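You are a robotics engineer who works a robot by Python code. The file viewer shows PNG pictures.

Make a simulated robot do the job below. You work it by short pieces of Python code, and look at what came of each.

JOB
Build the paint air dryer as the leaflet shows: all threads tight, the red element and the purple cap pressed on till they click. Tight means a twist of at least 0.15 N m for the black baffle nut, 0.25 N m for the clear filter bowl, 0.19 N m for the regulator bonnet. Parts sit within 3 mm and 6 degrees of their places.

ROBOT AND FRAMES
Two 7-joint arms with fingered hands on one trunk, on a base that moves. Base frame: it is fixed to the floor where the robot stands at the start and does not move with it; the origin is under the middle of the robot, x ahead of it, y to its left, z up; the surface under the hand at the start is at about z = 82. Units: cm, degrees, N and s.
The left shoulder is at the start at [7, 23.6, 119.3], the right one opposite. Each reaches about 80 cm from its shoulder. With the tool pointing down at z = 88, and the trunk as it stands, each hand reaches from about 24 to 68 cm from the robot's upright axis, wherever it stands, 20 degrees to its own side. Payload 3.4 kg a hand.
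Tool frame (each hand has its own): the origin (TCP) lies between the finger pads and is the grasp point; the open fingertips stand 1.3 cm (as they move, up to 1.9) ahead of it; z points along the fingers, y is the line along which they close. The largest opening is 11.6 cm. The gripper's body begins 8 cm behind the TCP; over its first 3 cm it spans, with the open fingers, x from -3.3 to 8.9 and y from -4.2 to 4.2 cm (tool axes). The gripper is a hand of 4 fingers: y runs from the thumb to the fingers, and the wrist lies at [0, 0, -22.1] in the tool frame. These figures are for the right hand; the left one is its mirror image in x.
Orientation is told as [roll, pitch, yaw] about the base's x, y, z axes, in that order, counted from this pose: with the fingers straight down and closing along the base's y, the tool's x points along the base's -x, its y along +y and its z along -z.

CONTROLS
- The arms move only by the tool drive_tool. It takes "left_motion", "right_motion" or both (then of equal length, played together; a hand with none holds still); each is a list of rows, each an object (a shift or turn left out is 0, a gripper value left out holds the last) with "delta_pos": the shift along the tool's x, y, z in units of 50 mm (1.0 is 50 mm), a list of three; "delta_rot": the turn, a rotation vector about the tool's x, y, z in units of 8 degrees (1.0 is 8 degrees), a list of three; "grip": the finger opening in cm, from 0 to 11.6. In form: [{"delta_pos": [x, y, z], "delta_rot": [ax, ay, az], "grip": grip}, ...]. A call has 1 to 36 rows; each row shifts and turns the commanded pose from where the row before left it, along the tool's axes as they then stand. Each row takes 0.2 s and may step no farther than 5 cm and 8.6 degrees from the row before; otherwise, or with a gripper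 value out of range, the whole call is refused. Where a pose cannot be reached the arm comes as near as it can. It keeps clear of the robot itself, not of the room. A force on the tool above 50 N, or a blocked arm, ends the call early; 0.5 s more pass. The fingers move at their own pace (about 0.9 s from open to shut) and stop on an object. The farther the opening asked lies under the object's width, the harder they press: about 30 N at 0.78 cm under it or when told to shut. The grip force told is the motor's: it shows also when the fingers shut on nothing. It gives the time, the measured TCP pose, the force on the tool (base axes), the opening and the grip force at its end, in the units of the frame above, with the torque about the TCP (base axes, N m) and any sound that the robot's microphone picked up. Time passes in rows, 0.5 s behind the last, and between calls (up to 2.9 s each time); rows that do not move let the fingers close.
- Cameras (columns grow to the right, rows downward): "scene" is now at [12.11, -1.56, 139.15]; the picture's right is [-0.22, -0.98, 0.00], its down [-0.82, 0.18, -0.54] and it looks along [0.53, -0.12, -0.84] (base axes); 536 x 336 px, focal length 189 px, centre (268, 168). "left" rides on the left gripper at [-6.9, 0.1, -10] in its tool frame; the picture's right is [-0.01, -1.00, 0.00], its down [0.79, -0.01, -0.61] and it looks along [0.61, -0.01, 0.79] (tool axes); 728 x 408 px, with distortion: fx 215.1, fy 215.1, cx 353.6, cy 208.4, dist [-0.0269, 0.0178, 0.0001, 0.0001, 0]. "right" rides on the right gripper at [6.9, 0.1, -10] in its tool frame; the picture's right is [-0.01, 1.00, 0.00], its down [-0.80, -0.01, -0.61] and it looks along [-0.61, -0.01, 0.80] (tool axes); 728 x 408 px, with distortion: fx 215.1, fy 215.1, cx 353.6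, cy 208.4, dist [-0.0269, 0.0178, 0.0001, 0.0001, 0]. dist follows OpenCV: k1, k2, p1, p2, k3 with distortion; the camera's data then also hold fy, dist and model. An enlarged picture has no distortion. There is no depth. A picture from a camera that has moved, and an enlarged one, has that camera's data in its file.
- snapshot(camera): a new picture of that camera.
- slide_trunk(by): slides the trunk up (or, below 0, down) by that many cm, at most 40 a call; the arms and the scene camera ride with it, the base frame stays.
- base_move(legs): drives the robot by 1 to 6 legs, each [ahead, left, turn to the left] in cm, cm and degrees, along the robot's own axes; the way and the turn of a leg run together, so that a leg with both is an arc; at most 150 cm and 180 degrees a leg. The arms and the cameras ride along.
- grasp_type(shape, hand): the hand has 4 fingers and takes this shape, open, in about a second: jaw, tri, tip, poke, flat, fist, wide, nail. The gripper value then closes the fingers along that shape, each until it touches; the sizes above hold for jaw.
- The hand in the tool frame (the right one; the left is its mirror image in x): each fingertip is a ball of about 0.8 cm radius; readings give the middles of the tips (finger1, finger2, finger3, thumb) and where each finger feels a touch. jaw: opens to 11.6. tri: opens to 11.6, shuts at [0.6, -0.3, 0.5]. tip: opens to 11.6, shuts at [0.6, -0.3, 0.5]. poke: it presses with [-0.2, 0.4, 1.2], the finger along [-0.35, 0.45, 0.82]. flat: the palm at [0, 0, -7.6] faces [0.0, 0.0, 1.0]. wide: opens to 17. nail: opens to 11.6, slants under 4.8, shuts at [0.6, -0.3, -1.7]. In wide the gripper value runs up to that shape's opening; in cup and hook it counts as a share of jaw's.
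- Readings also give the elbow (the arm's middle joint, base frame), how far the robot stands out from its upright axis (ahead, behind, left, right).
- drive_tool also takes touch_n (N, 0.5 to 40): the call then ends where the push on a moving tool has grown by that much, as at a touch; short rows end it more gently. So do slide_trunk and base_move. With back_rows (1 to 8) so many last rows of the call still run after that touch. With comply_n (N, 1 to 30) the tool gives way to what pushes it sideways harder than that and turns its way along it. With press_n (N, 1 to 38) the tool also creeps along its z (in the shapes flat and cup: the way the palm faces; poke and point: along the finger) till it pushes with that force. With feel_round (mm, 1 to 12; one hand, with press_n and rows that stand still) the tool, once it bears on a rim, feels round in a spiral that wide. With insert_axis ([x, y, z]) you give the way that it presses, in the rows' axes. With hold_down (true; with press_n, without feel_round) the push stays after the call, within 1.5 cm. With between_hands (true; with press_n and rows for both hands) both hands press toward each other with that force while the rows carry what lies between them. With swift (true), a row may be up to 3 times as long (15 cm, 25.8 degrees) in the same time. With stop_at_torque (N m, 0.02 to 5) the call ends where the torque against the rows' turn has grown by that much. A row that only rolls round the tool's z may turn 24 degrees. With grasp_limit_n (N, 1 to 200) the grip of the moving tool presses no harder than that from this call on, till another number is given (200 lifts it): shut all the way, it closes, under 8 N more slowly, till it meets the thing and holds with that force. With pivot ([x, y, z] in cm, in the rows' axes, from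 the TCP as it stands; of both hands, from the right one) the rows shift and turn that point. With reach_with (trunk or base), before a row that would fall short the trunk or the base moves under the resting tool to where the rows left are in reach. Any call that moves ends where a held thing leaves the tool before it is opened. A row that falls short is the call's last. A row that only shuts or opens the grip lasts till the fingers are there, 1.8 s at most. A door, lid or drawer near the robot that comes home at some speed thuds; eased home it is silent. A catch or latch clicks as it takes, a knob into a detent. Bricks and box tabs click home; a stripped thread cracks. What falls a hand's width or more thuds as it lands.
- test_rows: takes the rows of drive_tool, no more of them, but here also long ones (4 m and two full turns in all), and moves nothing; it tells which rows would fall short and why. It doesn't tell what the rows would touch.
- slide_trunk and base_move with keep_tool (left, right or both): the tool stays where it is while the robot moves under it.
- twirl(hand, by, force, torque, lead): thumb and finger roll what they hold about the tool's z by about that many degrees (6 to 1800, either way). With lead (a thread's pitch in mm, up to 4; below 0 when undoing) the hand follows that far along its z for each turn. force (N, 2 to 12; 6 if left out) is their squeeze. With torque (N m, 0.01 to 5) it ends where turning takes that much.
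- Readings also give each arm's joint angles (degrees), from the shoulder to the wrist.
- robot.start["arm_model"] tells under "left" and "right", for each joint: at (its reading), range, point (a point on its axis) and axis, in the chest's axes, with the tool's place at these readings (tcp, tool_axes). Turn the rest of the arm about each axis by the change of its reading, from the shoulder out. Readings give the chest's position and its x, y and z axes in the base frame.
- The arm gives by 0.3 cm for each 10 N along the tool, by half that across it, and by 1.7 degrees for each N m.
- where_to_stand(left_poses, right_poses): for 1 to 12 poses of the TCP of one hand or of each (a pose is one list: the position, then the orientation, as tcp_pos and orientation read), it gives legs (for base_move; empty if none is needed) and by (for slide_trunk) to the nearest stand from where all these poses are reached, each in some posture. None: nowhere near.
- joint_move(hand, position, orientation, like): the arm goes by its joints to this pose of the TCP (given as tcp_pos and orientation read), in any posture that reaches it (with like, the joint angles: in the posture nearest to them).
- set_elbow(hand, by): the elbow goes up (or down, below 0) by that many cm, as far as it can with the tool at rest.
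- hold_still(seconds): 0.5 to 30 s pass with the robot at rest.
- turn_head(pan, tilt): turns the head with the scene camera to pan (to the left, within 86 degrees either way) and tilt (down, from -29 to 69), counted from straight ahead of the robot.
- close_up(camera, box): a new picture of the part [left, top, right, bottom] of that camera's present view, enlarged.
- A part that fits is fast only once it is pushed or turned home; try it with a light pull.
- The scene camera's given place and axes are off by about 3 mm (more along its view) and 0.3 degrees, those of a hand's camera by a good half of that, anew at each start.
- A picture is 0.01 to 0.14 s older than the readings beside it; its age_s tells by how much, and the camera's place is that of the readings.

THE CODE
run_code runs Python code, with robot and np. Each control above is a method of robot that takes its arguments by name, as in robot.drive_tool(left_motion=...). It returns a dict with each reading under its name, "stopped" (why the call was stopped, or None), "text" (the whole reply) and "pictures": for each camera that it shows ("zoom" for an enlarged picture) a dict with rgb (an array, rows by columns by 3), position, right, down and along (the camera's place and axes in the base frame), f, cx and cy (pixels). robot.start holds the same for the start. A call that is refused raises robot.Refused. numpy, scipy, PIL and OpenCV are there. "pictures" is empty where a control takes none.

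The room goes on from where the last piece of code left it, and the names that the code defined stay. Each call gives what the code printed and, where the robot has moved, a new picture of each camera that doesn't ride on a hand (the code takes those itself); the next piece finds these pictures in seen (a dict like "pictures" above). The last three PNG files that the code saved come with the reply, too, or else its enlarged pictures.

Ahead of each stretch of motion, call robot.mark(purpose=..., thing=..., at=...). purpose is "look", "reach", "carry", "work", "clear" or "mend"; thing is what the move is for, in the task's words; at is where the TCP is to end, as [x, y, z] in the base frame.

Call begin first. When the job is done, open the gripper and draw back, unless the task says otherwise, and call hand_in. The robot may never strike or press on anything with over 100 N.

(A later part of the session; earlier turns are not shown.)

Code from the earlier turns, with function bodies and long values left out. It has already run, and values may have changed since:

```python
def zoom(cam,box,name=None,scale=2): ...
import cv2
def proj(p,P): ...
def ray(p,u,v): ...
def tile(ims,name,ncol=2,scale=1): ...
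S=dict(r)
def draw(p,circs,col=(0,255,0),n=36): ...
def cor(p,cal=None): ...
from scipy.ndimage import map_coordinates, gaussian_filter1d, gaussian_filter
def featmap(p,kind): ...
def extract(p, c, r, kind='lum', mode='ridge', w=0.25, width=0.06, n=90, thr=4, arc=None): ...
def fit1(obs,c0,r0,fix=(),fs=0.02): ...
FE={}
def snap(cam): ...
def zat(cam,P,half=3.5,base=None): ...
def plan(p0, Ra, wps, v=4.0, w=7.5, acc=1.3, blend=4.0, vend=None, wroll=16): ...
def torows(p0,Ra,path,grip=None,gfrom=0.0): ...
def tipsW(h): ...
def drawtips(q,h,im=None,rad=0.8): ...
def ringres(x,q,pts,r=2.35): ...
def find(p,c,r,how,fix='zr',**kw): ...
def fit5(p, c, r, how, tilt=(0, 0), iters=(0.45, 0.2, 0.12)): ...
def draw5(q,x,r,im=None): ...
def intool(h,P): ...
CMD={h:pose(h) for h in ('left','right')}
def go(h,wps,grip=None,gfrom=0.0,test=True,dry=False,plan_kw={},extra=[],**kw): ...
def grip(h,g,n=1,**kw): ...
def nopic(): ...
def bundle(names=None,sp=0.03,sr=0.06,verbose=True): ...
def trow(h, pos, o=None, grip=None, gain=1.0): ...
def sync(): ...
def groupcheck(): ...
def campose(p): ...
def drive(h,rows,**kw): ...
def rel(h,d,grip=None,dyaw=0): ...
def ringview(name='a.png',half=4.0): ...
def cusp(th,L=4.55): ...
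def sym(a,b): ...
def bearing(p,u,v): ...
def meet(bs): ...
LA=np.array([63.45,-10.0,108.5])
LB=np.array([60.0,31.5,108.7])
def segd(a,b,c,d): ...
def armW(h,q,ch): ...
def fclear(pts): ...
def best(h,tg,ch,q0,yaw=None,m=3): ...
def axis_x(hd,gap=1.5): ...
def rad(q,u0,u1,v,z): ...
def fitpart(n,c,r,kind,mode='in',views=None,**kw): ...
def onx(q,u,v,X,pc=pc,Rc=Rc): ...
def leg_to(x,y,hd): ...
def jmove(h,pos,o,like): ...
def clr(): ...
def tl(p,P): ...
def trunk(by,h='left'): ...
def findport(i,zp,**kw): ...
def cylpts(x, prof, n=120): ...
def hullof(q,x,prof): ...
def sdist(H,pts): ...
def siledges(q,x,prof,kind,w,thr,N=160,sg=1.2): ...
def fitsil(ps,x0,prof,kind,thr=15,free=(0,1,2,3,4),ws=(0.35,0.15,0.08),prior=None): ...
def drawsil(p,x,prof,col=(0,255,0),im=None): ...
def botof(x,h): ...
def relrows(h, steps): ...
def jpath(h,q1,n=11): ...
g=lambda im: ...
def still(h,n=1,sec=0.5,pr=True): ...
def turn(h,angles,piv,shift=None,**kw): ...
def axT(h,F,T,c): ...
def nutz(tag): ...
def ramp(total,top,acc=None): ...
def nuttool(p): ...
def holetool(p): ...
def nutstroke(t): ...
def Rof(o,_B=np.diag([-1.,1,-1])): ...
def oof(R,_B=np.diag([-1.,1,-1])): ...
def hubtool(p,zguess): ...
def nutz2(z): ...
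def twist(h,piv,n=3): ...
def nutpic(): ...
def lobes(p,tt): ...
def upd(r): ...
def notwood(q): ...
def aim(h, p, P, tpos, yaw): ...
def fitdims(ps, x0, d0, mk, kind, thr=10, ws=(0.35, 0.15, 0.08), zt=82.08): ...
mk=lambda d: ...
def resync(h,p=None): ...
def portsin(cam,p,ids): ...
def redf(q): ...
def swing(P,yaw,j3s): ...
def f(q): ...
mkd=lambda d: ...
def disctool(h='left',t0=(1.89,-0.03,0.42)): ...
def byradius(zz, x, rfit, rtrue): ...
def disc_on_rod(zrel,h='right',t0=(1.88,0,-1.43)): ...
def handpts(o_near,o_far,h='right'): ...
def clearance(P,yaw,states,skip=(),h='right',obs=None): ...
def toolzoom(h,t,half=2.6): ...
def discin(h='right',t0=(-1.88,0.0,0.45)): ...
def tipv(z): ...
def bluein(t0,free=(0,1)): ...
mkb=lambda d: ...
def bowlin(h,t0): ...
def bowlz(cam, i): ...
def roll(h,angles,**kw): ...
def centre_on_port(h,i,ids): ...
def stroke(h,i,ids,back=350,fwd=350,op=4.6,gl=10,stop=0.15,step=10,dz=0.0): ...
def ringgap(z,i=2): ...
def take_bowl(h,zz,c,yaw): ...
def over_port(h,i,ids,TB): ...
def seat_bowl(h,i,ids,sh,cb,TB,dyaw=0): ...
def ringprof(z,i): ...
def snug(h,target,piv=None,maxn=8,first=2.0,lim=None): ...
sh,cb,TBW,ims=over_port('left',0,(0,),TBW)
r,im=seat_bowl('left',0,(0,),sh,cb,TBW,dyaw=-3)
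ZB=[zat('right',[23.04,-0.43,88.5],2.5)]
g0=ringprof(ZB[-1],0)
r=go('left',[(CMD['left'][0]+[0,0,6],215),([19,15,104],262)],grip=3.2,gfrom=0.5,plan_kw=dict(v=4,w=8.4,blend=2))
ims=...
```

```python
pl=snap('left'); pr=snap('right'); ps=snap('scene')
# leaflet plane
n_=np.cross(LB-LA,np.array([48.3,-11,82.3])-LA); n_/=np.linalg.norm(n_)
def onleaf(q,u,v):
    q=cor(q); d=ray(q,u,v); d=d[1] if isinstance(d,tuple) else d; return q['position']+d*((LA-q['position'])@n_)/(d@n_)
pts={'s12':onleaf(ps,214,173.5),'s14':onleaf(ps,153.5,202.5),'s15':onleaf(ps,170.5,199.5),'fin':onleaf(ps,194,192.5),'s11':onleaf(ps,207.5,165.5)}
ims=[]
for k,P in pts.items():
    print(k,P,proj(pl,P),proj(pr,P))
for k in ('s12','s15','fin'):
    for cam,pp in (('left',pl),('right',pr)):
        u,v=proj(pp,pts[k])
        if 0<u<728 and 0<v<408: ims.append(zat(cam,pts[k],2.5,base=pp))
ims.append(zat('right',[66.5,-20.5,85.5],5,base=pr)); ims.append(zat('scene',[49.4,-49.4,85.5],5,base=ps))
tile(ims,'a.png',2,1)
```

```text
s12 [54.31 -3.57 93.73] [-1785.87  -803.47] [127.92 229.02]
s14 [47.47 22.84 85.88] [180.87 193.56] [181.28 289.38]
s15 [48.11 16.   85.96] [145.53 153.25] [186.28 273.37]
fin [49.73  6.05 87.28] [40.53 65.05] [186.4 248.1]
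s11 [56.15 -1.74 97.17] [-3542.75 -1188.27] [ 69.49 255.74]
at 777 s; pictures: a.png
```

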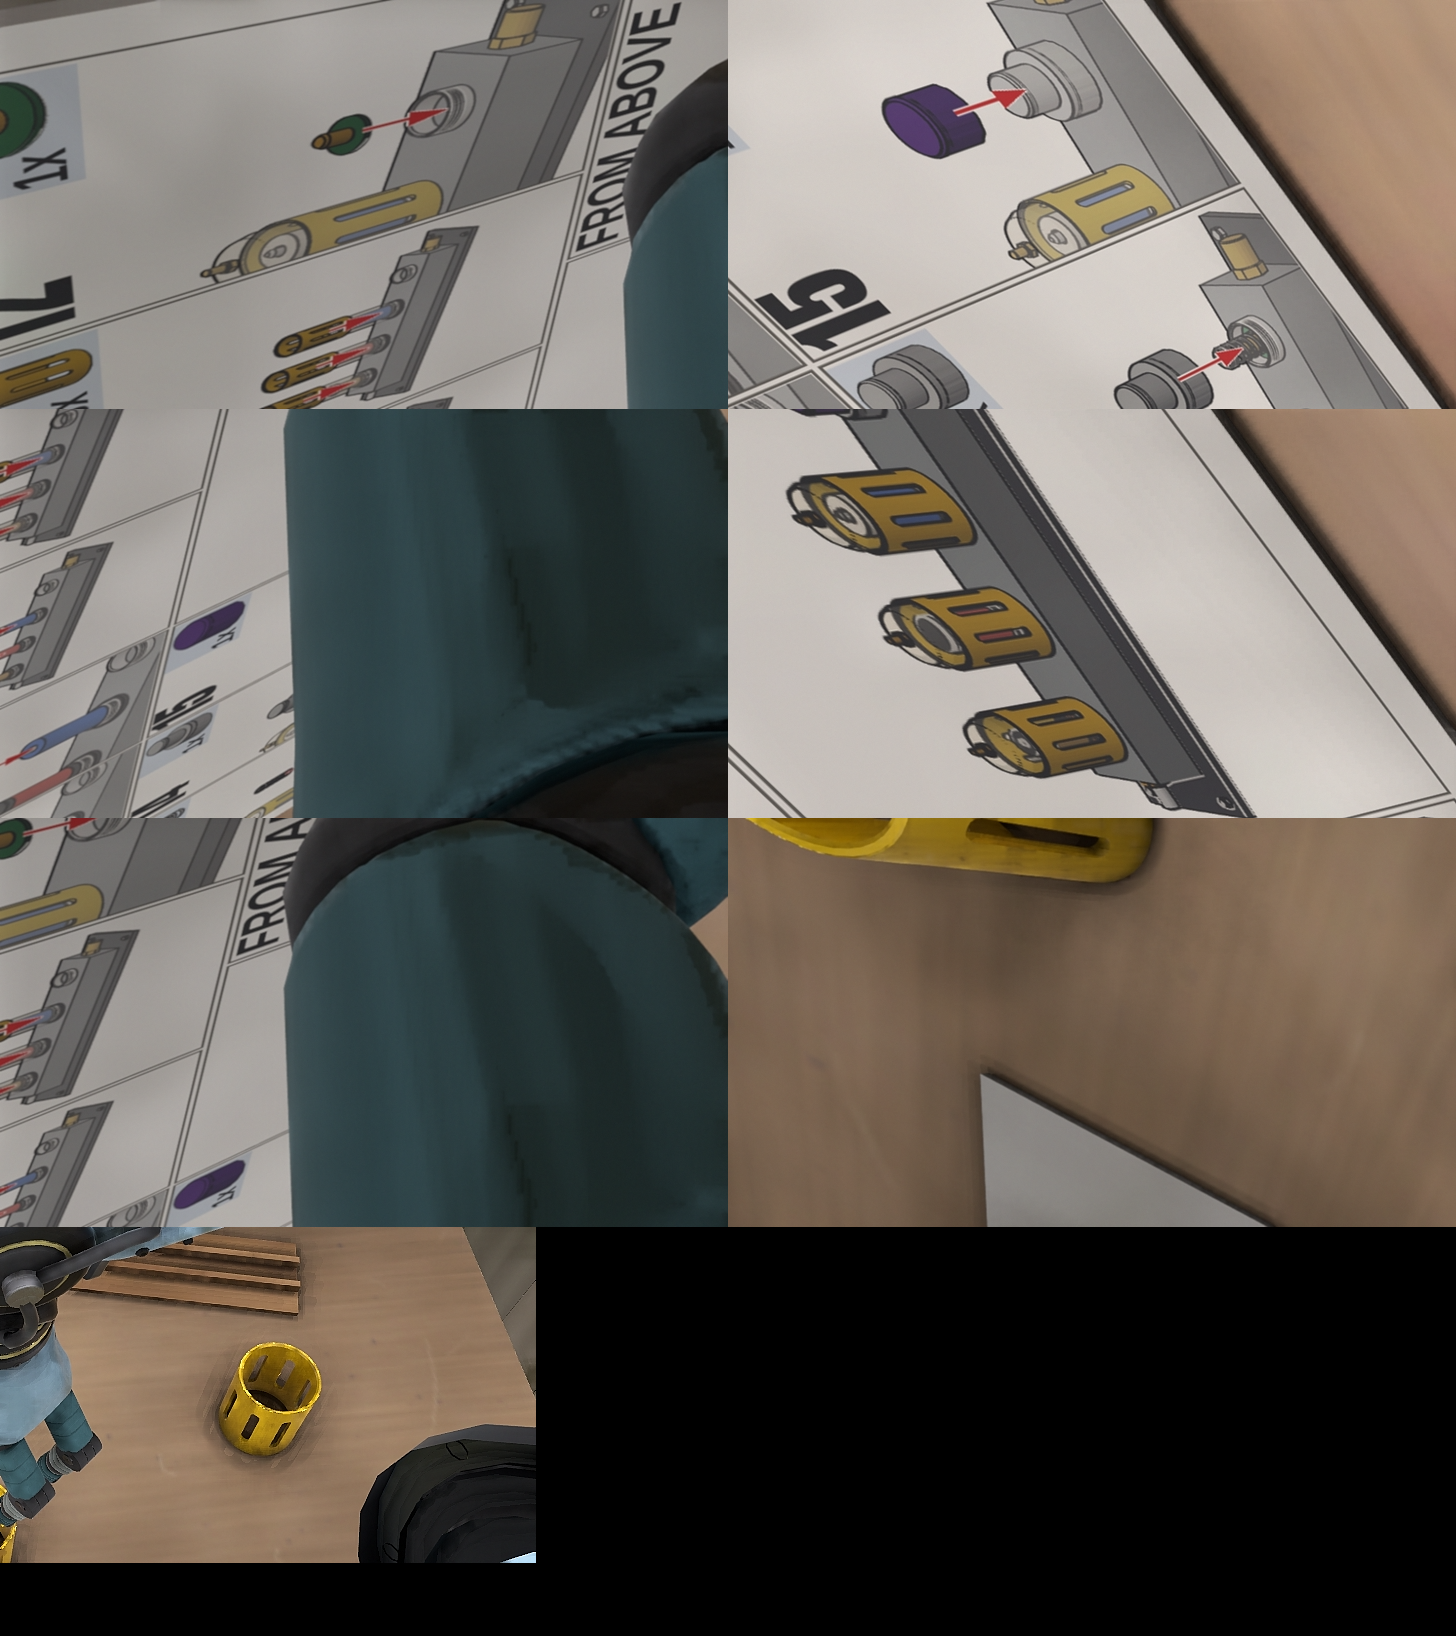

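```python
eu=(LA-LB)/np.linalg.norm(LA-LB); ev=np.cross(n_,eu); ev*=-np.sign(ev[2])
def rect(q,P,w,h,s):
    q=cor(q); U,V=np.meshgrid(np.arange(-w/2,w/2,1/s),np.arange(-h/2,h/2,1/s)); W=P+U[...,None]*eu+V[...,None]*ev
    uv=proj(q,W)-0.5; return cv2.remap(q['rgb'],uv[...,0].astype(np.float32),uv[...,1].astype(np.float32),cv2.INTER_CUBIC)
Pf=pts['fin']+eu*1.5
zf=zat('left',Pf,5.5,base=pl); zf2=zat('left',pts['fin'],2.5,base=pl); z15=zat('left',pts['s15']+eu*0.8,2.5,base=pl)
tile([rect(zf,Pf,13,6,108),np.hstack([rect(zf2,pts['fin'],6.4,6,108),rect(z15,pts['s15']+eu*0.8,6.4,6,108)])],'a.png',1,1)
```

```text
at 777 s; pictures: a.png
```

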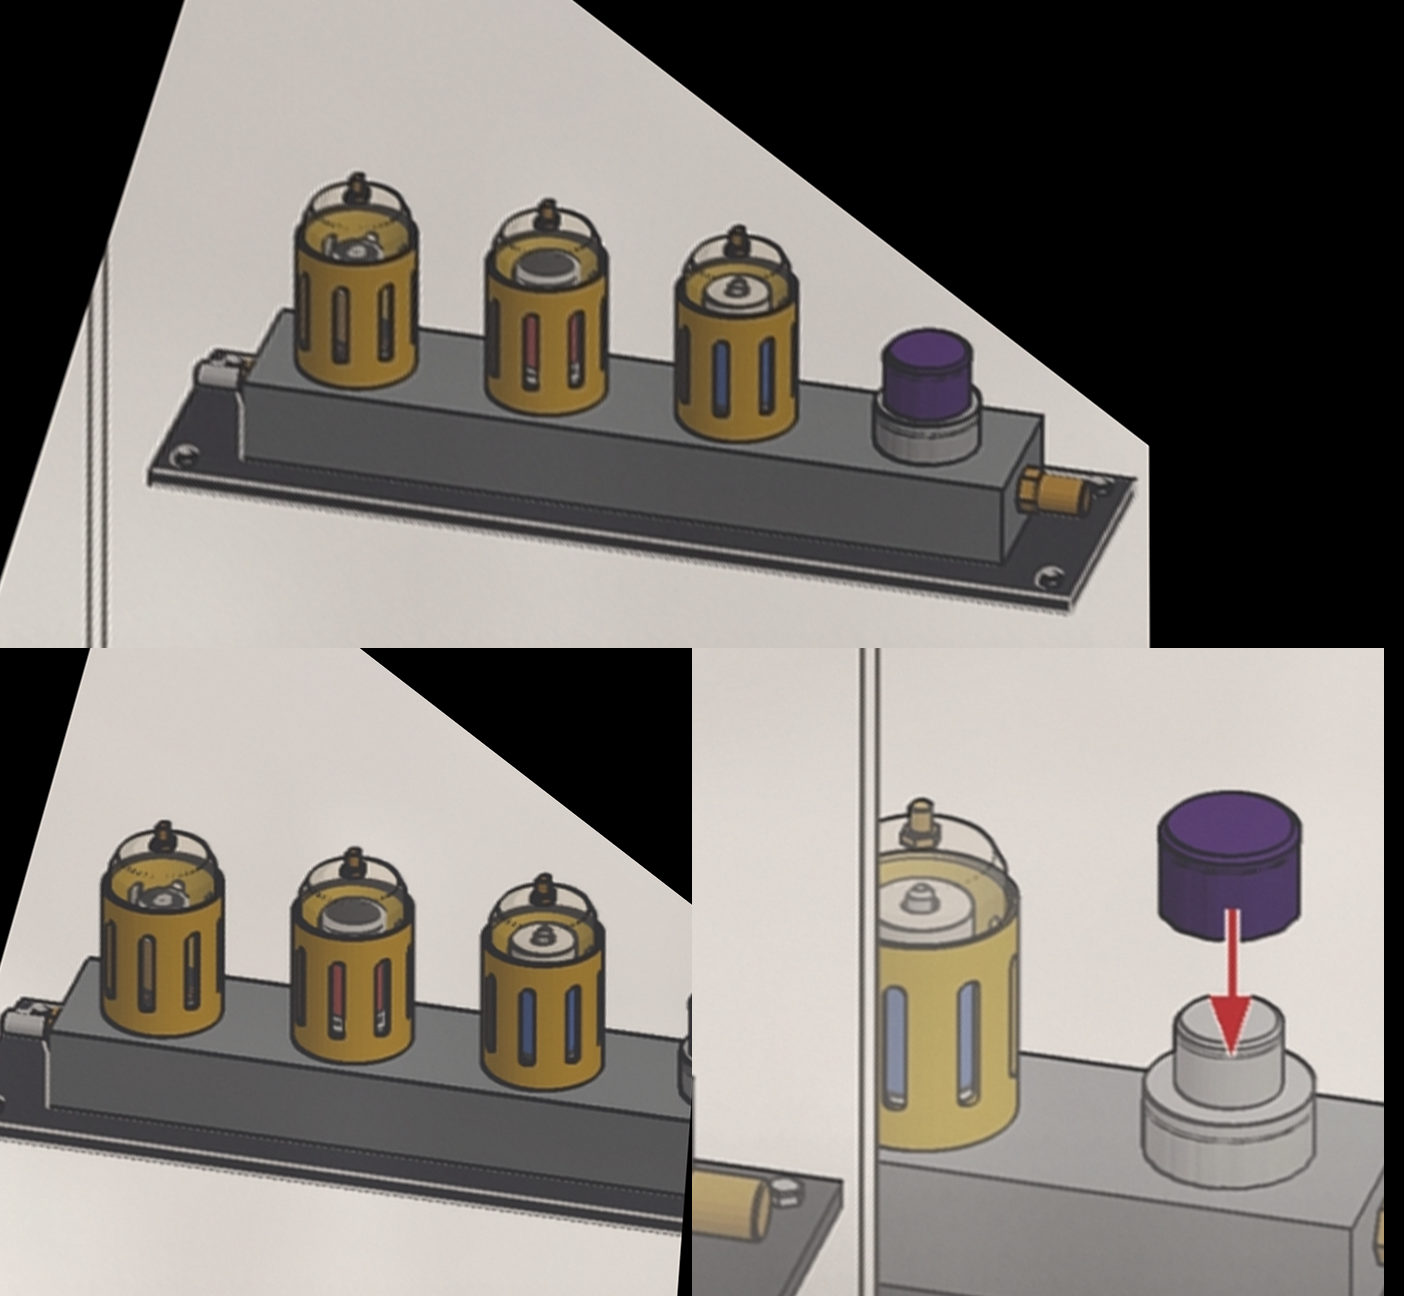

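```python
HG=FE['guardA']['how']
def slots(z,c,zs=(-4.6,-2.2)):
    q=cor(z); F=gaussian_filter(featmap(z,'yel'),0.7); d=q['position'][:2]-c[:2]; a0=np.arctan2(d[1],d[0]); out=[]
    for r_,ac,span in ((2.96,a0,50),(2.68,a0+np.pi,50)):
        a=ac+np.radians(np.linspace(-span,span,181)); zz_=c[2]+np.linspace(*zs,12)
        P=np.stack([c[0]+r_*np.cos(a)[None]+0*zz_[:,None],c[1]+r_*np.sin(a)[None]+0*zz_[:,None],zz_[:,None]+0*a[None]],-1); uv=proj(q,P)-0.5
        pr_=map_coordinates(F,[uv[...,1],uv[...,0]],order=1,mode='nearest').mean(0)
        A=np.stack([np.ones_like(a),a-ac,(a-ac)**2,np.cos(8*a),np.sin(8*a)],1); s=np.linalg.lstsq(A,-pr_,rcond=None)[0]
        out.append((round(float(np.degrees(np.arctan2(s[4],s[3]))/8%45),1),round(float(np.hypot(s[3],s[4])),1)))
    return out
GU={}
for k,P in (('A',[41.1,-26.53,88.96]),('B',[49.4,-49.6,88.96]),('C',[66.5,-20.5,88.96])):
    zs_=zat('scene',np.array(P)-[0,0,3],5.5,base=ps); c,r_,n=find(zs_,P,2.82,{**HG,'w':0.7,'thr':5},fix='zr'); GU[k]=c; print(k,'scene',c,n,slots(zs_,c))
    GU[k+'im']=draw(cor(zs_),[(c,2.82)])
zz=zat('right',[41.1,-26.5,86],4.5,base=pr); c,r_,n=find(zz,GU['A'],2.82,HG,fix='z'); print('A right',c,r_,n,slots(zz,c),tl(zz,c))
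tile([GU['Aim'],GU['Bim'],GU['Cim'],draw(cor(zz),[(c,r_)])],'a.png',2,1)
```

```text
A scene [ 41.08 -26.54  88.96] 63 [(31.2, 27.7), (35.4, 39.3)]
B scene [ 49.33 -49.58  88.96] 75 [(2.4, 33.3), (3.0, 52.2)]
C scene [ 66.47 -20.83  88.96] 63 [(33.7, 30.5), (33.5, 54.3)]
A right [ 41.2  -26.54  88.96] 2.799649324608204 90 [(40.6, 6.0), (31.5, 39.1)] [ 0.29 -0.24 11.97]
at 777 s; pictures: a.png
```

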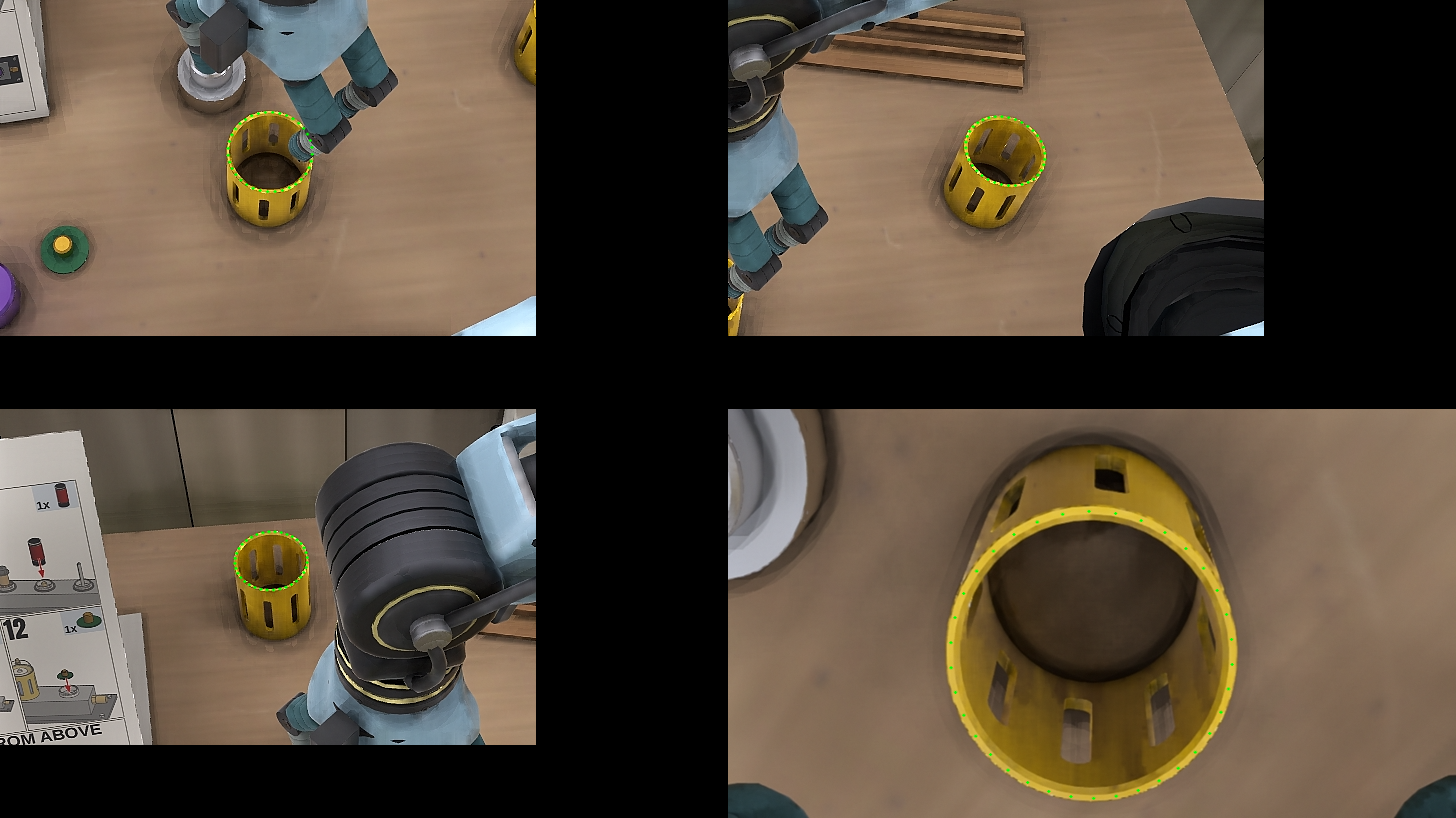

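```python
def guardin(t0,fix='r',h='right'):
    z=toolzoom(h,np.array(t0)+[0,0,1.5],4.6); pc,Rc=campose(z); c,r_,n=find(z,pc+Rc@np.array(t0),2.815,HG,fix=fix); t=tl(z,c); print('   guard top',c,round(r_,3),n,'tool',t,'slots',slots(z,c)); return t,c,z
def take_guard(zz,c,yaw):
    resync('right'); tg=aim('right',zz,c,[0,0,-0.3],yaw)
    r=go('right',[(tg+[0,0,3.0],yaw),(tg,yaw)],grip=6.4,plan_kw=dict(v=2.2,blend=0.8),touch_n=4)
    t,c,z=guardin([0,0,-0.3]); assert np.abs(t[:2]).max()<0.5
    rows=([{'delta_pos':[t[0]/5,t[1]/5,0]}] if np.hypot(t[0],t[1])>0.1 else [])+[{'grip':1.5}]
    r=drive('right',rows,grasp_limit_n=9); print(S['right_fingertips'])
    t,c,z=guardin([0,0,t[2]]); return t,draw(cor(z),[(c,2.815)])
robot.mark(purpose='reach',thing='yellow guard',at=[41.1,-26.5,88.65])
c=byradius(zz,c,r_,2.815)
TG_,im=take_guard(zz,c,130); tile([im,snap('right')],'a.png',2,1)
```

```text
t=782.7 right pos [41.32, -26.49, 88.67] ori [-0.1, 0.0, 129.8] F [0.3, 0.3, 0.8] T [0.02, -0.01, 0.0] open 6.32 gf 0.1 stopped=None
   right joints allow a turn about the tool's z of: [160.0, -250.0]
   measured-commanded [0.17 0.02 0.15]
   picture pose [ 41.25 -26.52  88.79] [ -0.12   0.05 129.84] minus commanded [ 0.1  -0.    0.28]
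   guard top [ 41.15 -26.51  88.97] 2.815 82 tool [-0.06  0.07 -0.18] slots [(33.8, 14.6), (31.5, 51.4)]
t=784.0 right pos [41.3, -26.48, 88.66] ori [-0.2, 0.0, 129.8] F [0.0, 0.8, -0.4] T [-0.02, 0.0, -0.01] open 4.06 gf 8.8 stopped=None
   right_mean force: [-0.1, -0.32, 0.29]
   right_touch: [[1.67, 2.41, 0.55], [-1.55, 2.51, 0.53], [-1.76, -2.4, 0.49], [1.46, -2.35, 0.37]]
   right joints allow a turn about the tool's z of: [160.0, -250.0]
   measured-commanded [0.15 0.03 0.14]
   picture pose [ 41.23 -26.51  88.79] [ -0.14   0.03 129.84] minus commanded [0.08 0.   0.27]
[[1.9, 2.92, 0.51], [-1.88, 2.95, 0.51], [-1.84, -2.93, 0.42], [1.96, -2.84, 0.4]]
   guard top [ 41.2  -26.49  88.99] 2.815 59 tool [-0.03  0.01 -0.21] slots [(32.6, 16.7), (31.8, 52.9)]
at 784 s; pictures: scene, a.png
```

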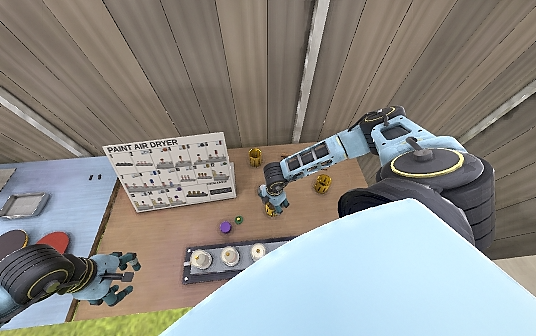

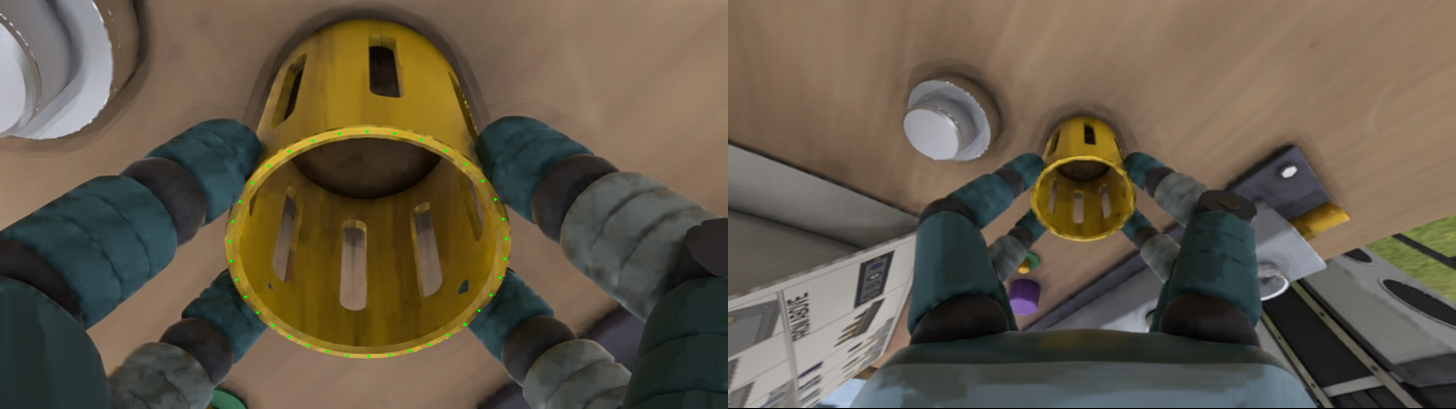

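```python
HO=dict(kind='dark',mode='in',width=0.03,w=0.25,thr=10)
def guard_over(i,TG_):
    p=snap('right'); pc,Rc=campose(p); c0=FE['port%d'%i]['c']; z=zat('right',c0,3.2,base=p); q=cor(z)
    d=q['position'][:2]-c0[:2]; a0=np.degrees(np.arctan2(d[1],d[0]))
    pts=extract(z,[c0[0],c0[1],87.25],2.58,**{**HO,'w':0.4},arc=(a0-75,a0+75)); co,ro,ok=fit1([(z,pts)],[c0[0],c0[1],87.25],2.58,'z')
    t,c,zg=guardin(TG_,fix='zr'); cb=pc+Rc@(t+[0,0,6.88])
    print('   O-ring',co,round(ro,2),ok.sum(),'guard foot',cb)
    return p,z,co,ro,cb,zg,c
robot.mark(purpose='carry',thing='yellow guard',at=[23.04,-19.41,93.75])
resync('right'); p0=CMD['right'][0].copy(); P=np.array([23.05,-19.42,0])
r=go('right',[(p0+[0,0,9],125),([36,-20,105.2],112),(P+[0,0,105.3],99),(P+[0,0,104.5],98.3)],plan_kw=dict(v=3.5,acc=1.0,blend=3))
p,z,co,ro,cb,zg,c=guard_over(2,TG_)
tile([p,draw(cor(z),[(co,ro)]),draw(cor(zg),[(c,2.815)])],'a.png',2,1)
```

```text
t=787.1 right pos [22.84, -19.56, 104.32] ori [0.0, 0.2, 98.6] F [0.1, 0.2, -0.9] T [-0.01, 0.01, 0.0] open 4.05 gf 9.3 stopped=None
   right_touch: [[1.57, 2.41, 0.31], [-1.57, 2.52, 0.51], [-1.68, -2.44, 0.55], [1.53, -2.3, 0.43]]
   right joints allow a turn about the tool's z of: [70.0, -340.0]
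   measured-commanded [-0.21 -0.14 -0.18]
   picture pose [ 22.78 -19.42 104.53] [-0.02  0.11 98.54] minus commanded [-0.27  0.    0.03]
   guard top [ 22.63 -19.38 104.73] 2.815 41 tool [-0.06  0.14 -0.21] slots [(4.0, 41.5), (43.4, 50.9)]
   O-ring [ 23.18 -19.08  87.25] 2.93 44 guard foot [ 22.64 -19.39  97.85]
at 787 s; pictures: scene, a.png
```

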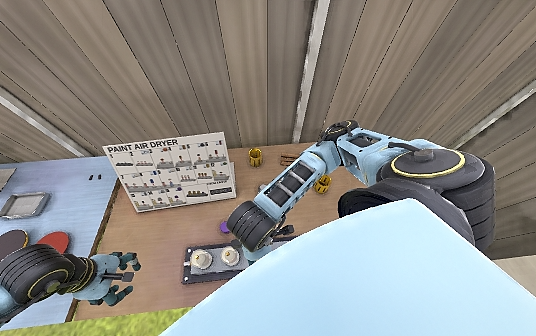

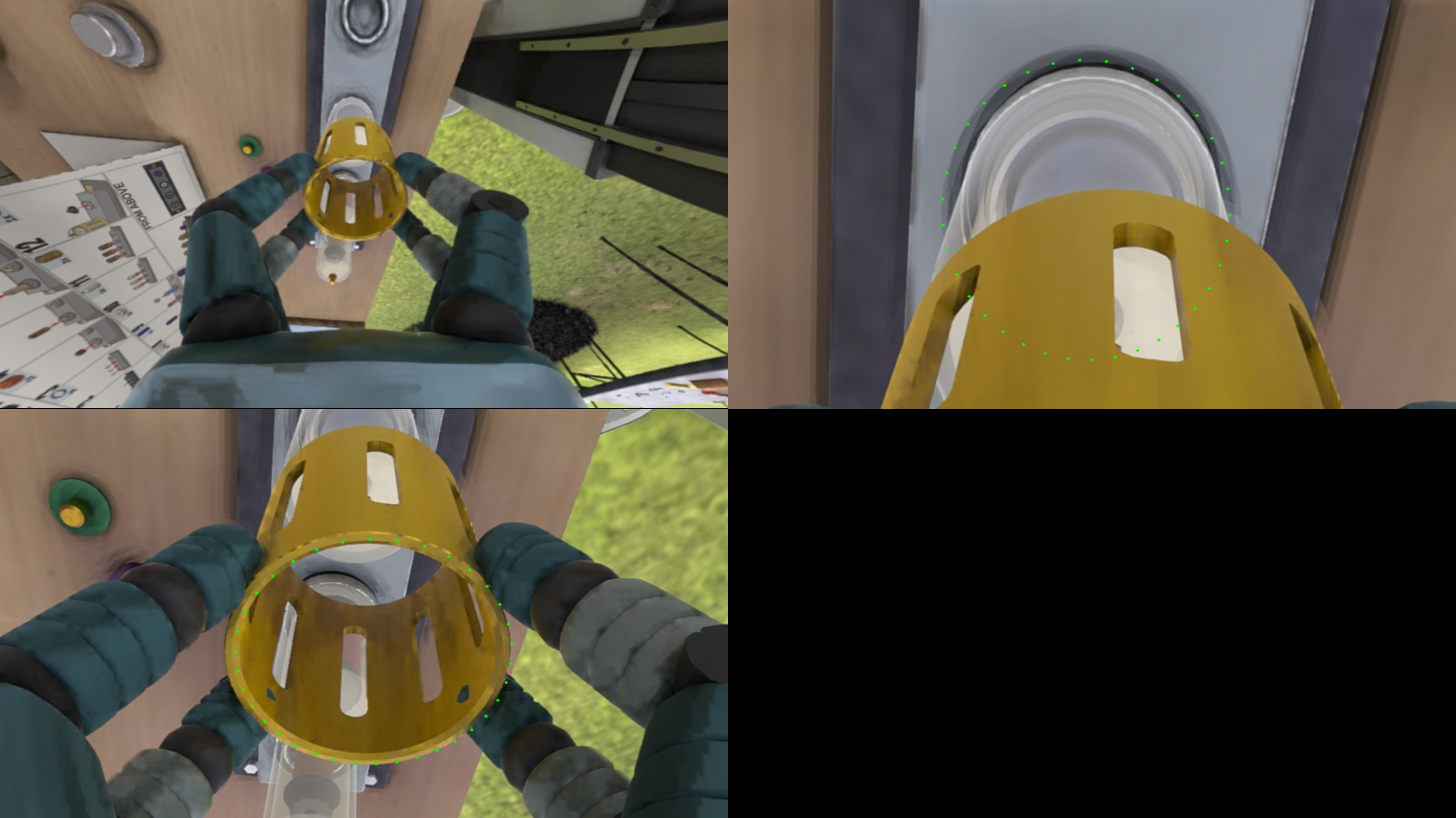

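```python
def bowlfoot(i,p,cam='right'):
    c0=FE['port%d'%i]['c']; z=zat(cam,c0,3.2,base=p); q=cor(z)
    d=q['position'][:2]-c0[:2]; a0=np.degrees(np.arctan2(d[1],d[0])); c=np.array([c0[0],c0[1],87.35])
    for w in (0.35,0.12):
        pts=extract(z,c,2.5,'lum','in',w,0.025,thr=12,arc=(a0-65,a0+65)); c,_,ok=fit1([(z,pts)],c,2.5,'zr',0.03)
    print('   bowl foot',c,c-c0,int(ok.sum())); return c,z,int(ok.sum())
p=snap('right'); pc,Rc=campose(p); cf,z,n=bowlfoot(2,p); portsin('right',p,(3,))
cb=pc+Rc@(TG_+[0,0,6.88]); print('guard foot',cb,'shift',cf-cb)
tile([draw(cor(z),[(cf,2.5),(cb,2.96)])],'a.png',1,1)
```

```text
bowl foot [ 23.11 -19.42  87.35] [ 0.06  0.01 -0.93] 89
   right port 3 [ 23.09 -28.85  88.27] off [0.04 0.08 0.  ] 58
guard foot [ 22.76 -19.4   97.85] shift [  0.34  -0.02 -10.5 ]
at 787 s; pictures: a.png
```

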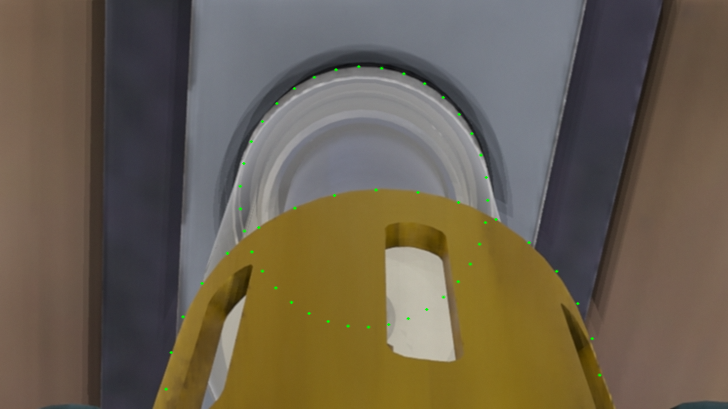

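```python
def lower_guard(i,TG_,sh,cb):
    p0,Ra=CMD['right']; yaw=oof(Ra)[2]; sh=np.array([sh[0],sh[1],0]); dn=cb[2]-89.2
    r=go('right',[(p0+sh+[0,0,-0.8],yaw),(p0+sh+[0,0,-dn],yaw)],plan_kw=dict(v=1.2,blend=0.4),touch_n=4)
    assert not r['stopped']
    p=snap('right'); pc,Rc=campose(p); cf,z,n=bowlfoot(i,p); cb=pc+Rc@(TG_+[0,0,6.88]); sh=cf-cb; sh[2]=0; print('   foot',cb,'shift',sh)
    im=draw(cor(z),[(cf,2.5),(cb,2.96)])
    if n<40 or np.linalg.norm(sh)>0.3: sh=sh*0
    dn=cb[2]-87.07
    r=drive('right',relrows('right',[sh+[0,0,-0.35]]+[[0,0,-(dn-0.65)/4]]*4+[[0,0,-0.12]]*5),touch_n=3)
    p=snap('right'); pc,Rc=campose(p); print('   foot now',pc+Rc@(TG_+[0,0,6.88]))
    return r,[im,toolzoom('right',[0,0,2.5],5)]
r,ims=lower_guard(2,TG_,cf-cb,cb); tile(ims,'a.png',2,1)
```

```text
t=792.0 right pos [23.28, -19.56, 95.7] ori [0.0, 0.1, 98.6] F [-0.8, -0.2, 0.5] T [-0.01, 0.02, -0.01] open 4.12 gf 8.8 stopped=None
   right_touch: [[1.63, 2.35, 0.32], [-1.43, 2.42, 0.41], [-1.69, -2.36, 0.53], [1.54, -2.31, 0.47]]
   right joints allow a turn about the tool's z of: [80.0, -330.0]
   measured-commanded [-0.11 -0.12 -0.15]
   picture pose [ 23.22 -19.5   95.76] [ 0.02  0.16 98.67] minus commanded [-0.17 -0.06 -0.09]
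   bowl foot [ 22.99 -19.54  87.35] [-0.06 -0.11 -0.93] 56
   foot [ 23.21 -19.49  89.09] shift [-0.22 -0.05  0.  ]
t=794.8 right pos [23.25, -19.6, 93.7] ori [0.0, 0.1, 98.6] F [-1.1, -0.7, 1.4] T [-0.02, -0.01, 0.01] open 4.15 gf 8.9 stopped=stopped in row 10 (right hand): the force on the tool changed by as much as was asked; the commanded pose now lies on the row's line, as far along as the tool got
   right_touch: [[1.69, 2.34, 0.47], [-1.41, 2.45, 0.36], [-1.51, -2.29, 0.49], [1.51, -2.34, 0.34]]
   right joints allow a turn about the tool's z of: [80.0, -330.0]
   stopped in row 10 (right hand): the force on the tool changed by as much as was asked; the commanded pose now lies on the row's line, as far along as the tool got
   picture pose [ 23.19 -19.55  93.77] [ 0.03  0.05 98.62] minus commanded [-0.06  0.05  0.07]
   foot now [ 23.16 -19.53  87.1 ]
at 795 s; pictures: scene, a.png
```

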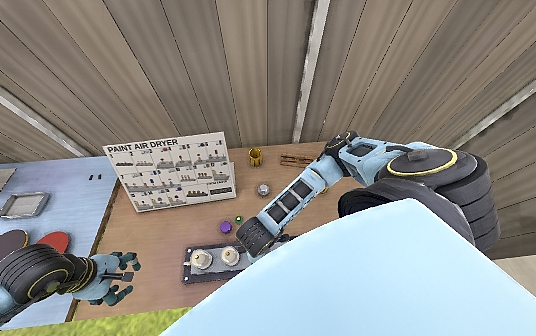

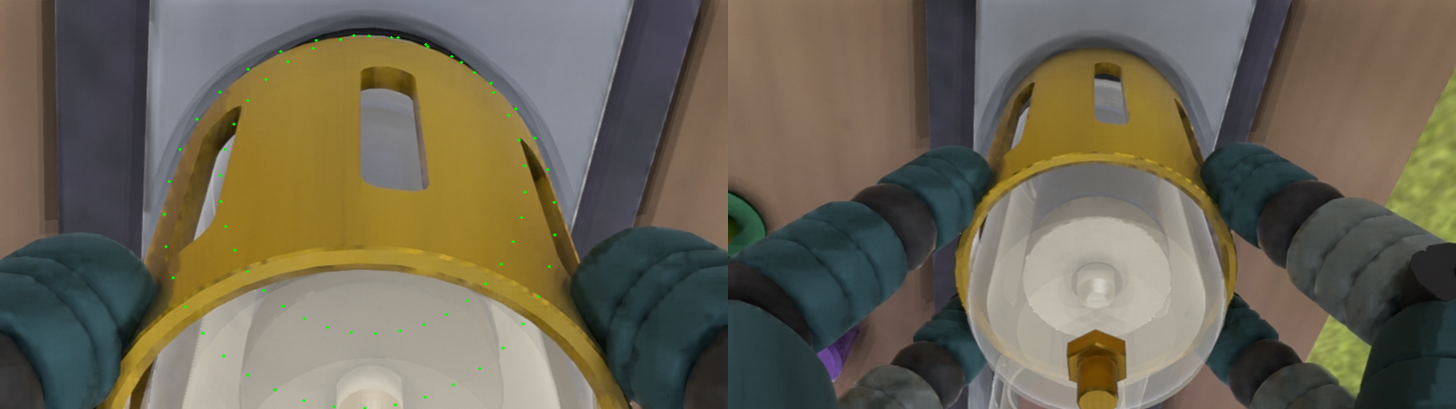

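```python
robot.mark(purpose='clear',thing='yellow guard',at=[23.1,-19.5,99.5])
r=grip('right',6.0); resync('right')
zchk=toolzoom('right',[0,0,2.5],5)
robot.mark(purpose='reach',thing='yellow guard',at=[49.33,-49.58,88.65])
r=go('right',[(CMD['right'][0]+[0,0,6.2],99),([38,-29,100],100),([49.35,-49.55,97],100),([49.35,-49.55,92.5],100)],grip=6.4,gfrom=0.4,plan_kw=dict(v=4,blend=2))
p=snap('right'); zz=zat('right',GU['B']-[0,0,2],4.6,base=p); c,r_,n=find(zz,GU['B'],2.815,HG,fix='r'); print(c,n,slots(zz,c),tl(zz,c))
assert n>60 and np.linalg.norm(c-GU['B'])<0.6
TG_,im=take_guard(zz,c,100); tile([zchk,im],'a.png',2,1)
```

```text
t=795.8 right pos [23.21, -19.59, 93.65] ori [0.0, 0.2, 98.6] F [0.4, -0.1, -0.6] T [-0.02, -0.01, -0.01] open 5.96 gf 0.0 stopped=None
   right_mean force: [-0.2, 0.1, 0.68]
   right joints allow a turn about the tool's z of: [80.0, -330.0]
   picture pose [ 23.15 -19.54  93.73] [ 0.03  0.11 98.61] minus commanded [-0.1   0.06  0.03]
t=800.1 right pos [49.16, -49.67, 92.51] ori [0.1, -0.1, 99.6] F [0.6, -0.3, 0.3] T [0.0, 0.0, 0.03] open 6.22 gf 0.1 stopped=None
   right joints allow a turn about the tool's z of: [130.0, -210.0]
   measured-commanded [-0.19 -0.12  0.01]
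   picture pose [ 49.15 -49.58  92.45] [ 0.16 -0.2  99.55] minus commanded [-0.2  -0.03 -0.05]
[ 49.34 -49.5   88.99] 83 [(43.3, 11.4), (2.6, 55.1)] [-0.03 -0.21  3.47]
t=802.1 right pos [49.43, -49.53, 88.52] ori [0.3, -0.2, 100.1] F [0.3, -0.8, 0.2] T [0.02, 0.01, 0.04] open 6.22 gf 0.1 stopped=None
   right joints allow a turn about the tool's z of: [130.0, -210.0]
   measured-commanded [ 0.09  0.02 -0.2 ]
   picture pose [ 49.41 -49.57  88.7 ] [  0.24  -0.2  100.1 ] minus commanded [ 0.06 -0.02 -0.01]
   guard top [ 49.38 -49.56  88.98] 2.815 69 tool [-0.02  0.03 -0.27] slots [(0.2, 14.1), (2.8, 59.0)]
t=803.2 right pos [49.43, -49.53, 88.5] ori [0.2, -0.1, 100.1] F [-1.2, -0.5, 0.5] T [0.01, 0.05, 0.04] open 4.08 gf 9.3 stopped=None
   right_mean force: [0.18, -0.26, 0.22]
   right_touch: [[1.51, 2.33, 0.35], [-1.63, 2.31, 0.53], [-1.44, -2.29, 0.53], [1.74, -2.27, 0.41]]
   right joints allow a turn about the tool's z of: [130.0, -210.0]
   measured-commanded [ 0.09  0.02 -0.22]
   picture pose [ 49.42 -49.57  88.68] [  0.22  -0.19 100.09] minus commanded [ 0.08 -0.02 -0.03]
[[1.84, 2.92, 0.36], [-1.92, 2.81, 0.54], [-1.87, -2.83, 0.42], [1.98, -2.77, 0.37]]
   guard top [ 49.37 -49.54  88.96] 2.815 62 tool [-0.04  0.05 -0.28] slots [(0.2, 19.0), (0.9, 59.0)]
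at 803 s; pictures: scene, a.png
```

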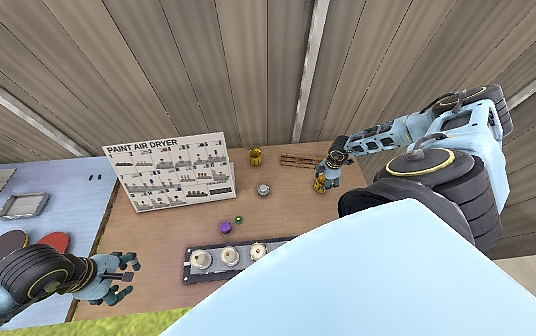

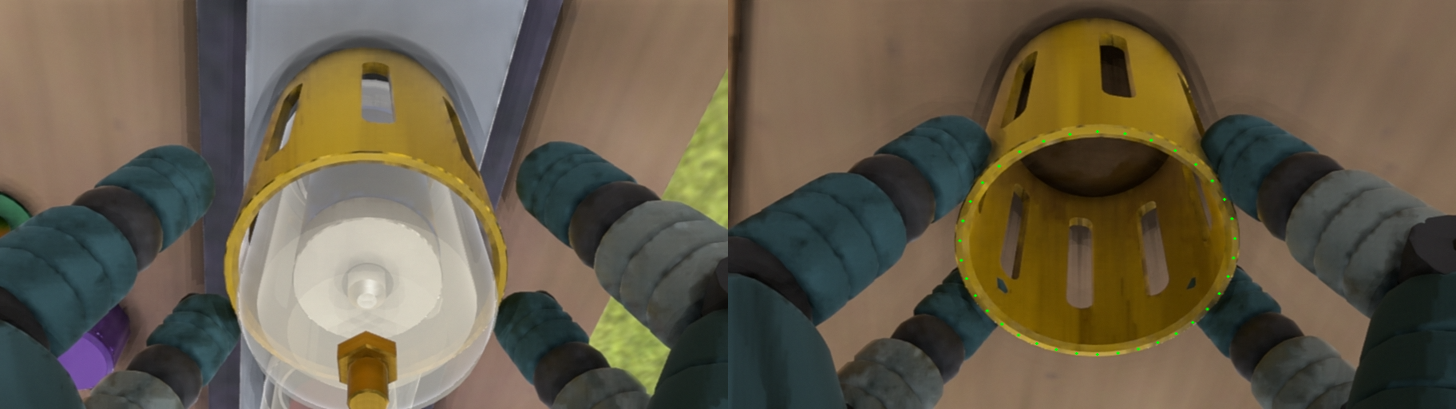

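```python
def place_guard(i,TG_,vias,yaw):
    resync('right'); p0=CMD['right'][0].copy(); P=FE['port%d'%i]['c']*[1,1,0]; zt=97.9+6.88+TG_[2]
    r=go('right',[(p0+[0,0,9],oof(CMD['right'][1])[2])]+[(np.array([v[0],v[1],zt+v[2]]),v[3]) for v in vias]+[(P+[0,0,zt+0.8],yaw),(P+[0,0,zt],yaw)],plan_kw=dict(v=3.8,acc=1.0,blend=3))
    assert not r['stopped']
    p=snap('right'); pc,Rc=campose(p); cf,z,n=bowlfoot(i,p); cb=pc+Rc@(TG_+[0,0,6.88]); print('   guard foot',cb,'shift',cf-cb)
    im=draw(cor(z),[(cf,2.5),(cb,2.96)]); tile([im],'a.png',1,1)
    assert n>50 and np.linalg.norm((cf-cb)[:2])<0.6 and np.linalg.norm((cf-FE['port%d'%i]['c'])[:2])<0.35
    r,ims=lower_guard(i,TG_,cf-cb,cb); tile([im]+ims,'a.png',2,1); return r
robot.mark(purpose='carry',thing='yellow guard',at=[23.04,-9.92,93.7])
TG_=np.array([-0.03,0.02,-0.28])
r=place_guard(1,TG_,[(40,-22,0.8,100)],99.5)
```

```text
t=807.8 right pos [22.77, -9.76, 104.24] ori [-0.3, 0.3, 99.7] F [0.3, 0.0, -0.9] T [0.0, 0.03, -0.05] open 4.07 gf 9.1 stopped=None
   right_touch: [[1.5, 2.44, 0.35], [-1.62, 2.52, 0.48], [-1.51, -2.29, 0.54], [1.73, -2.23, 0.42]]
   right joints allow a turn about the tool's z of: [70.0, -310.0]
   measured-commanded [-0.28  0.17 -0.26]
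   picture pose [ 22.59  -9.66 104.23] [-0.29  0.16 99.75] minus commanded [-0.46  0.27 -0.27]
   bowl foot [23.13 -9.85 87.35] [ 0.09  0.08 -0.92] 67
   guard foot [22.6  -9.65 97.63] shift [  0.53  -0.21 -10.28]
t=811.9 right pos [23.27, -10.07, 96.37] ori [-0.1, 0.1, 99.6] F [-1.0, 2.6, -1.6] T [0.03, 0.01, 0.0] open 4.07 gf 8.7 stopped=stopped in row 8 (right hand): the force on the tool changed by as much as was asked; the commanded pose now lies on the row's line, as far along as the tool got
   right_touch: [[1.48, 2.33, 0.38], [-1.64, 2.37, 0.38], [-1.57, -2.25, 0.37], [1.63, -2.31, 0.43]]
   right joints allow a turn about the tool's z of: [80.0, -310.0]
   stopped in row 8 (right hand): the force on the tool changed by as much as was asked; the commanded pose now lies on the row's line, as far along as the tool got
   picture pose [23.24 -9.94 96.44] [-0.06  0.18 99.6 ] minus commanded [-0.03  0.13  0.07]
Traceback (most recent call last):
  File "code236", line 12, in <module>
    r=place_guard(1,TG_,[(40,-22,0.8,100)],99.5)
  File "code236", line 9, in place_guard
    r,ims=lower_guard(i,TG_,cf-cb,cb); tile([im]+ims,'a.png',2,1); return r
          ~~~~~~~~~~~^^^^^^^^^^^^^^^^
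  File "code234", line 5, in lower_guard
    assert not r['stopped']
           ^^^^^^^^^^^^^^^^
AssertionError
at 812 s; pictures: scene, a.png
```

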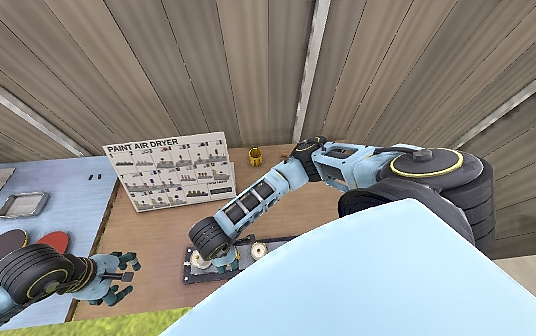

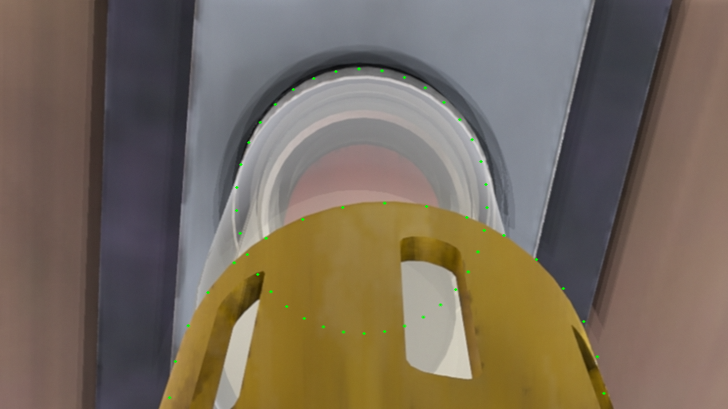

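```python
p=snap('right'); pc,Rc=campose(p); cf,z,n=bowlfoot(1,p); cb=pc+Rc@(TG_+[0,0,6.88]); sh=cf-cb; sh[2]=0; print(cb,sh)
im=draw(cor(z),[(cf,2.5),(cb,2.96)])
assert n>40 and np.linalg.norm(sh)<0.4
dn=cb[2]-87.07
r=drive('right',relrows('right',[sh+[0,0,-0.25]]+[[0,0,-(dn-0.55)/5]]*5+[[0,0,-0.12]]*5),touch_n=4.5)
p=snap('right'); pc,Rc=campose(p); print('   foot now',pc+Rc@(TG_+[0,0,6.88]))
tile([im,toolzoom('right',[0,0,2.5],5)],'a.png',2,1)
```

```text
bowl foot [23.19 -9.91 87.35] [ 0.15  0.02 -0.92] 66
[23.23 -9.93 89.84] [-0.03  0.02  0.  ]
t=814.7 right pos [23.34, -10.02, 93.58] ori [-0.1, 0.1, 99.6] F [-2.6, 0.3, 2.3] T [-0.01, 0.1, 0.0] open 4.09 gf 9.1 stopped=None
   right_touch: [[1.49, 2.42, 0.4], [-1.57, 2.61, 0.41], [-1.62, -2.29, 0.32], [1.61, -2.11, 0.37]]
   right joints allow a turn about the tool's z of: [80.0, -320.0]
   measured-commanded [0.1  0.03 0.28]
   picture pose [ 23.13 -10.04  93.52] [-0.03  0.22 99.5 ] minus commanded [-0.11  0.01  0.22]
   foot now [ 23.11 -10.04  86.92]
at 815 s; pictures: scene, a.png
```

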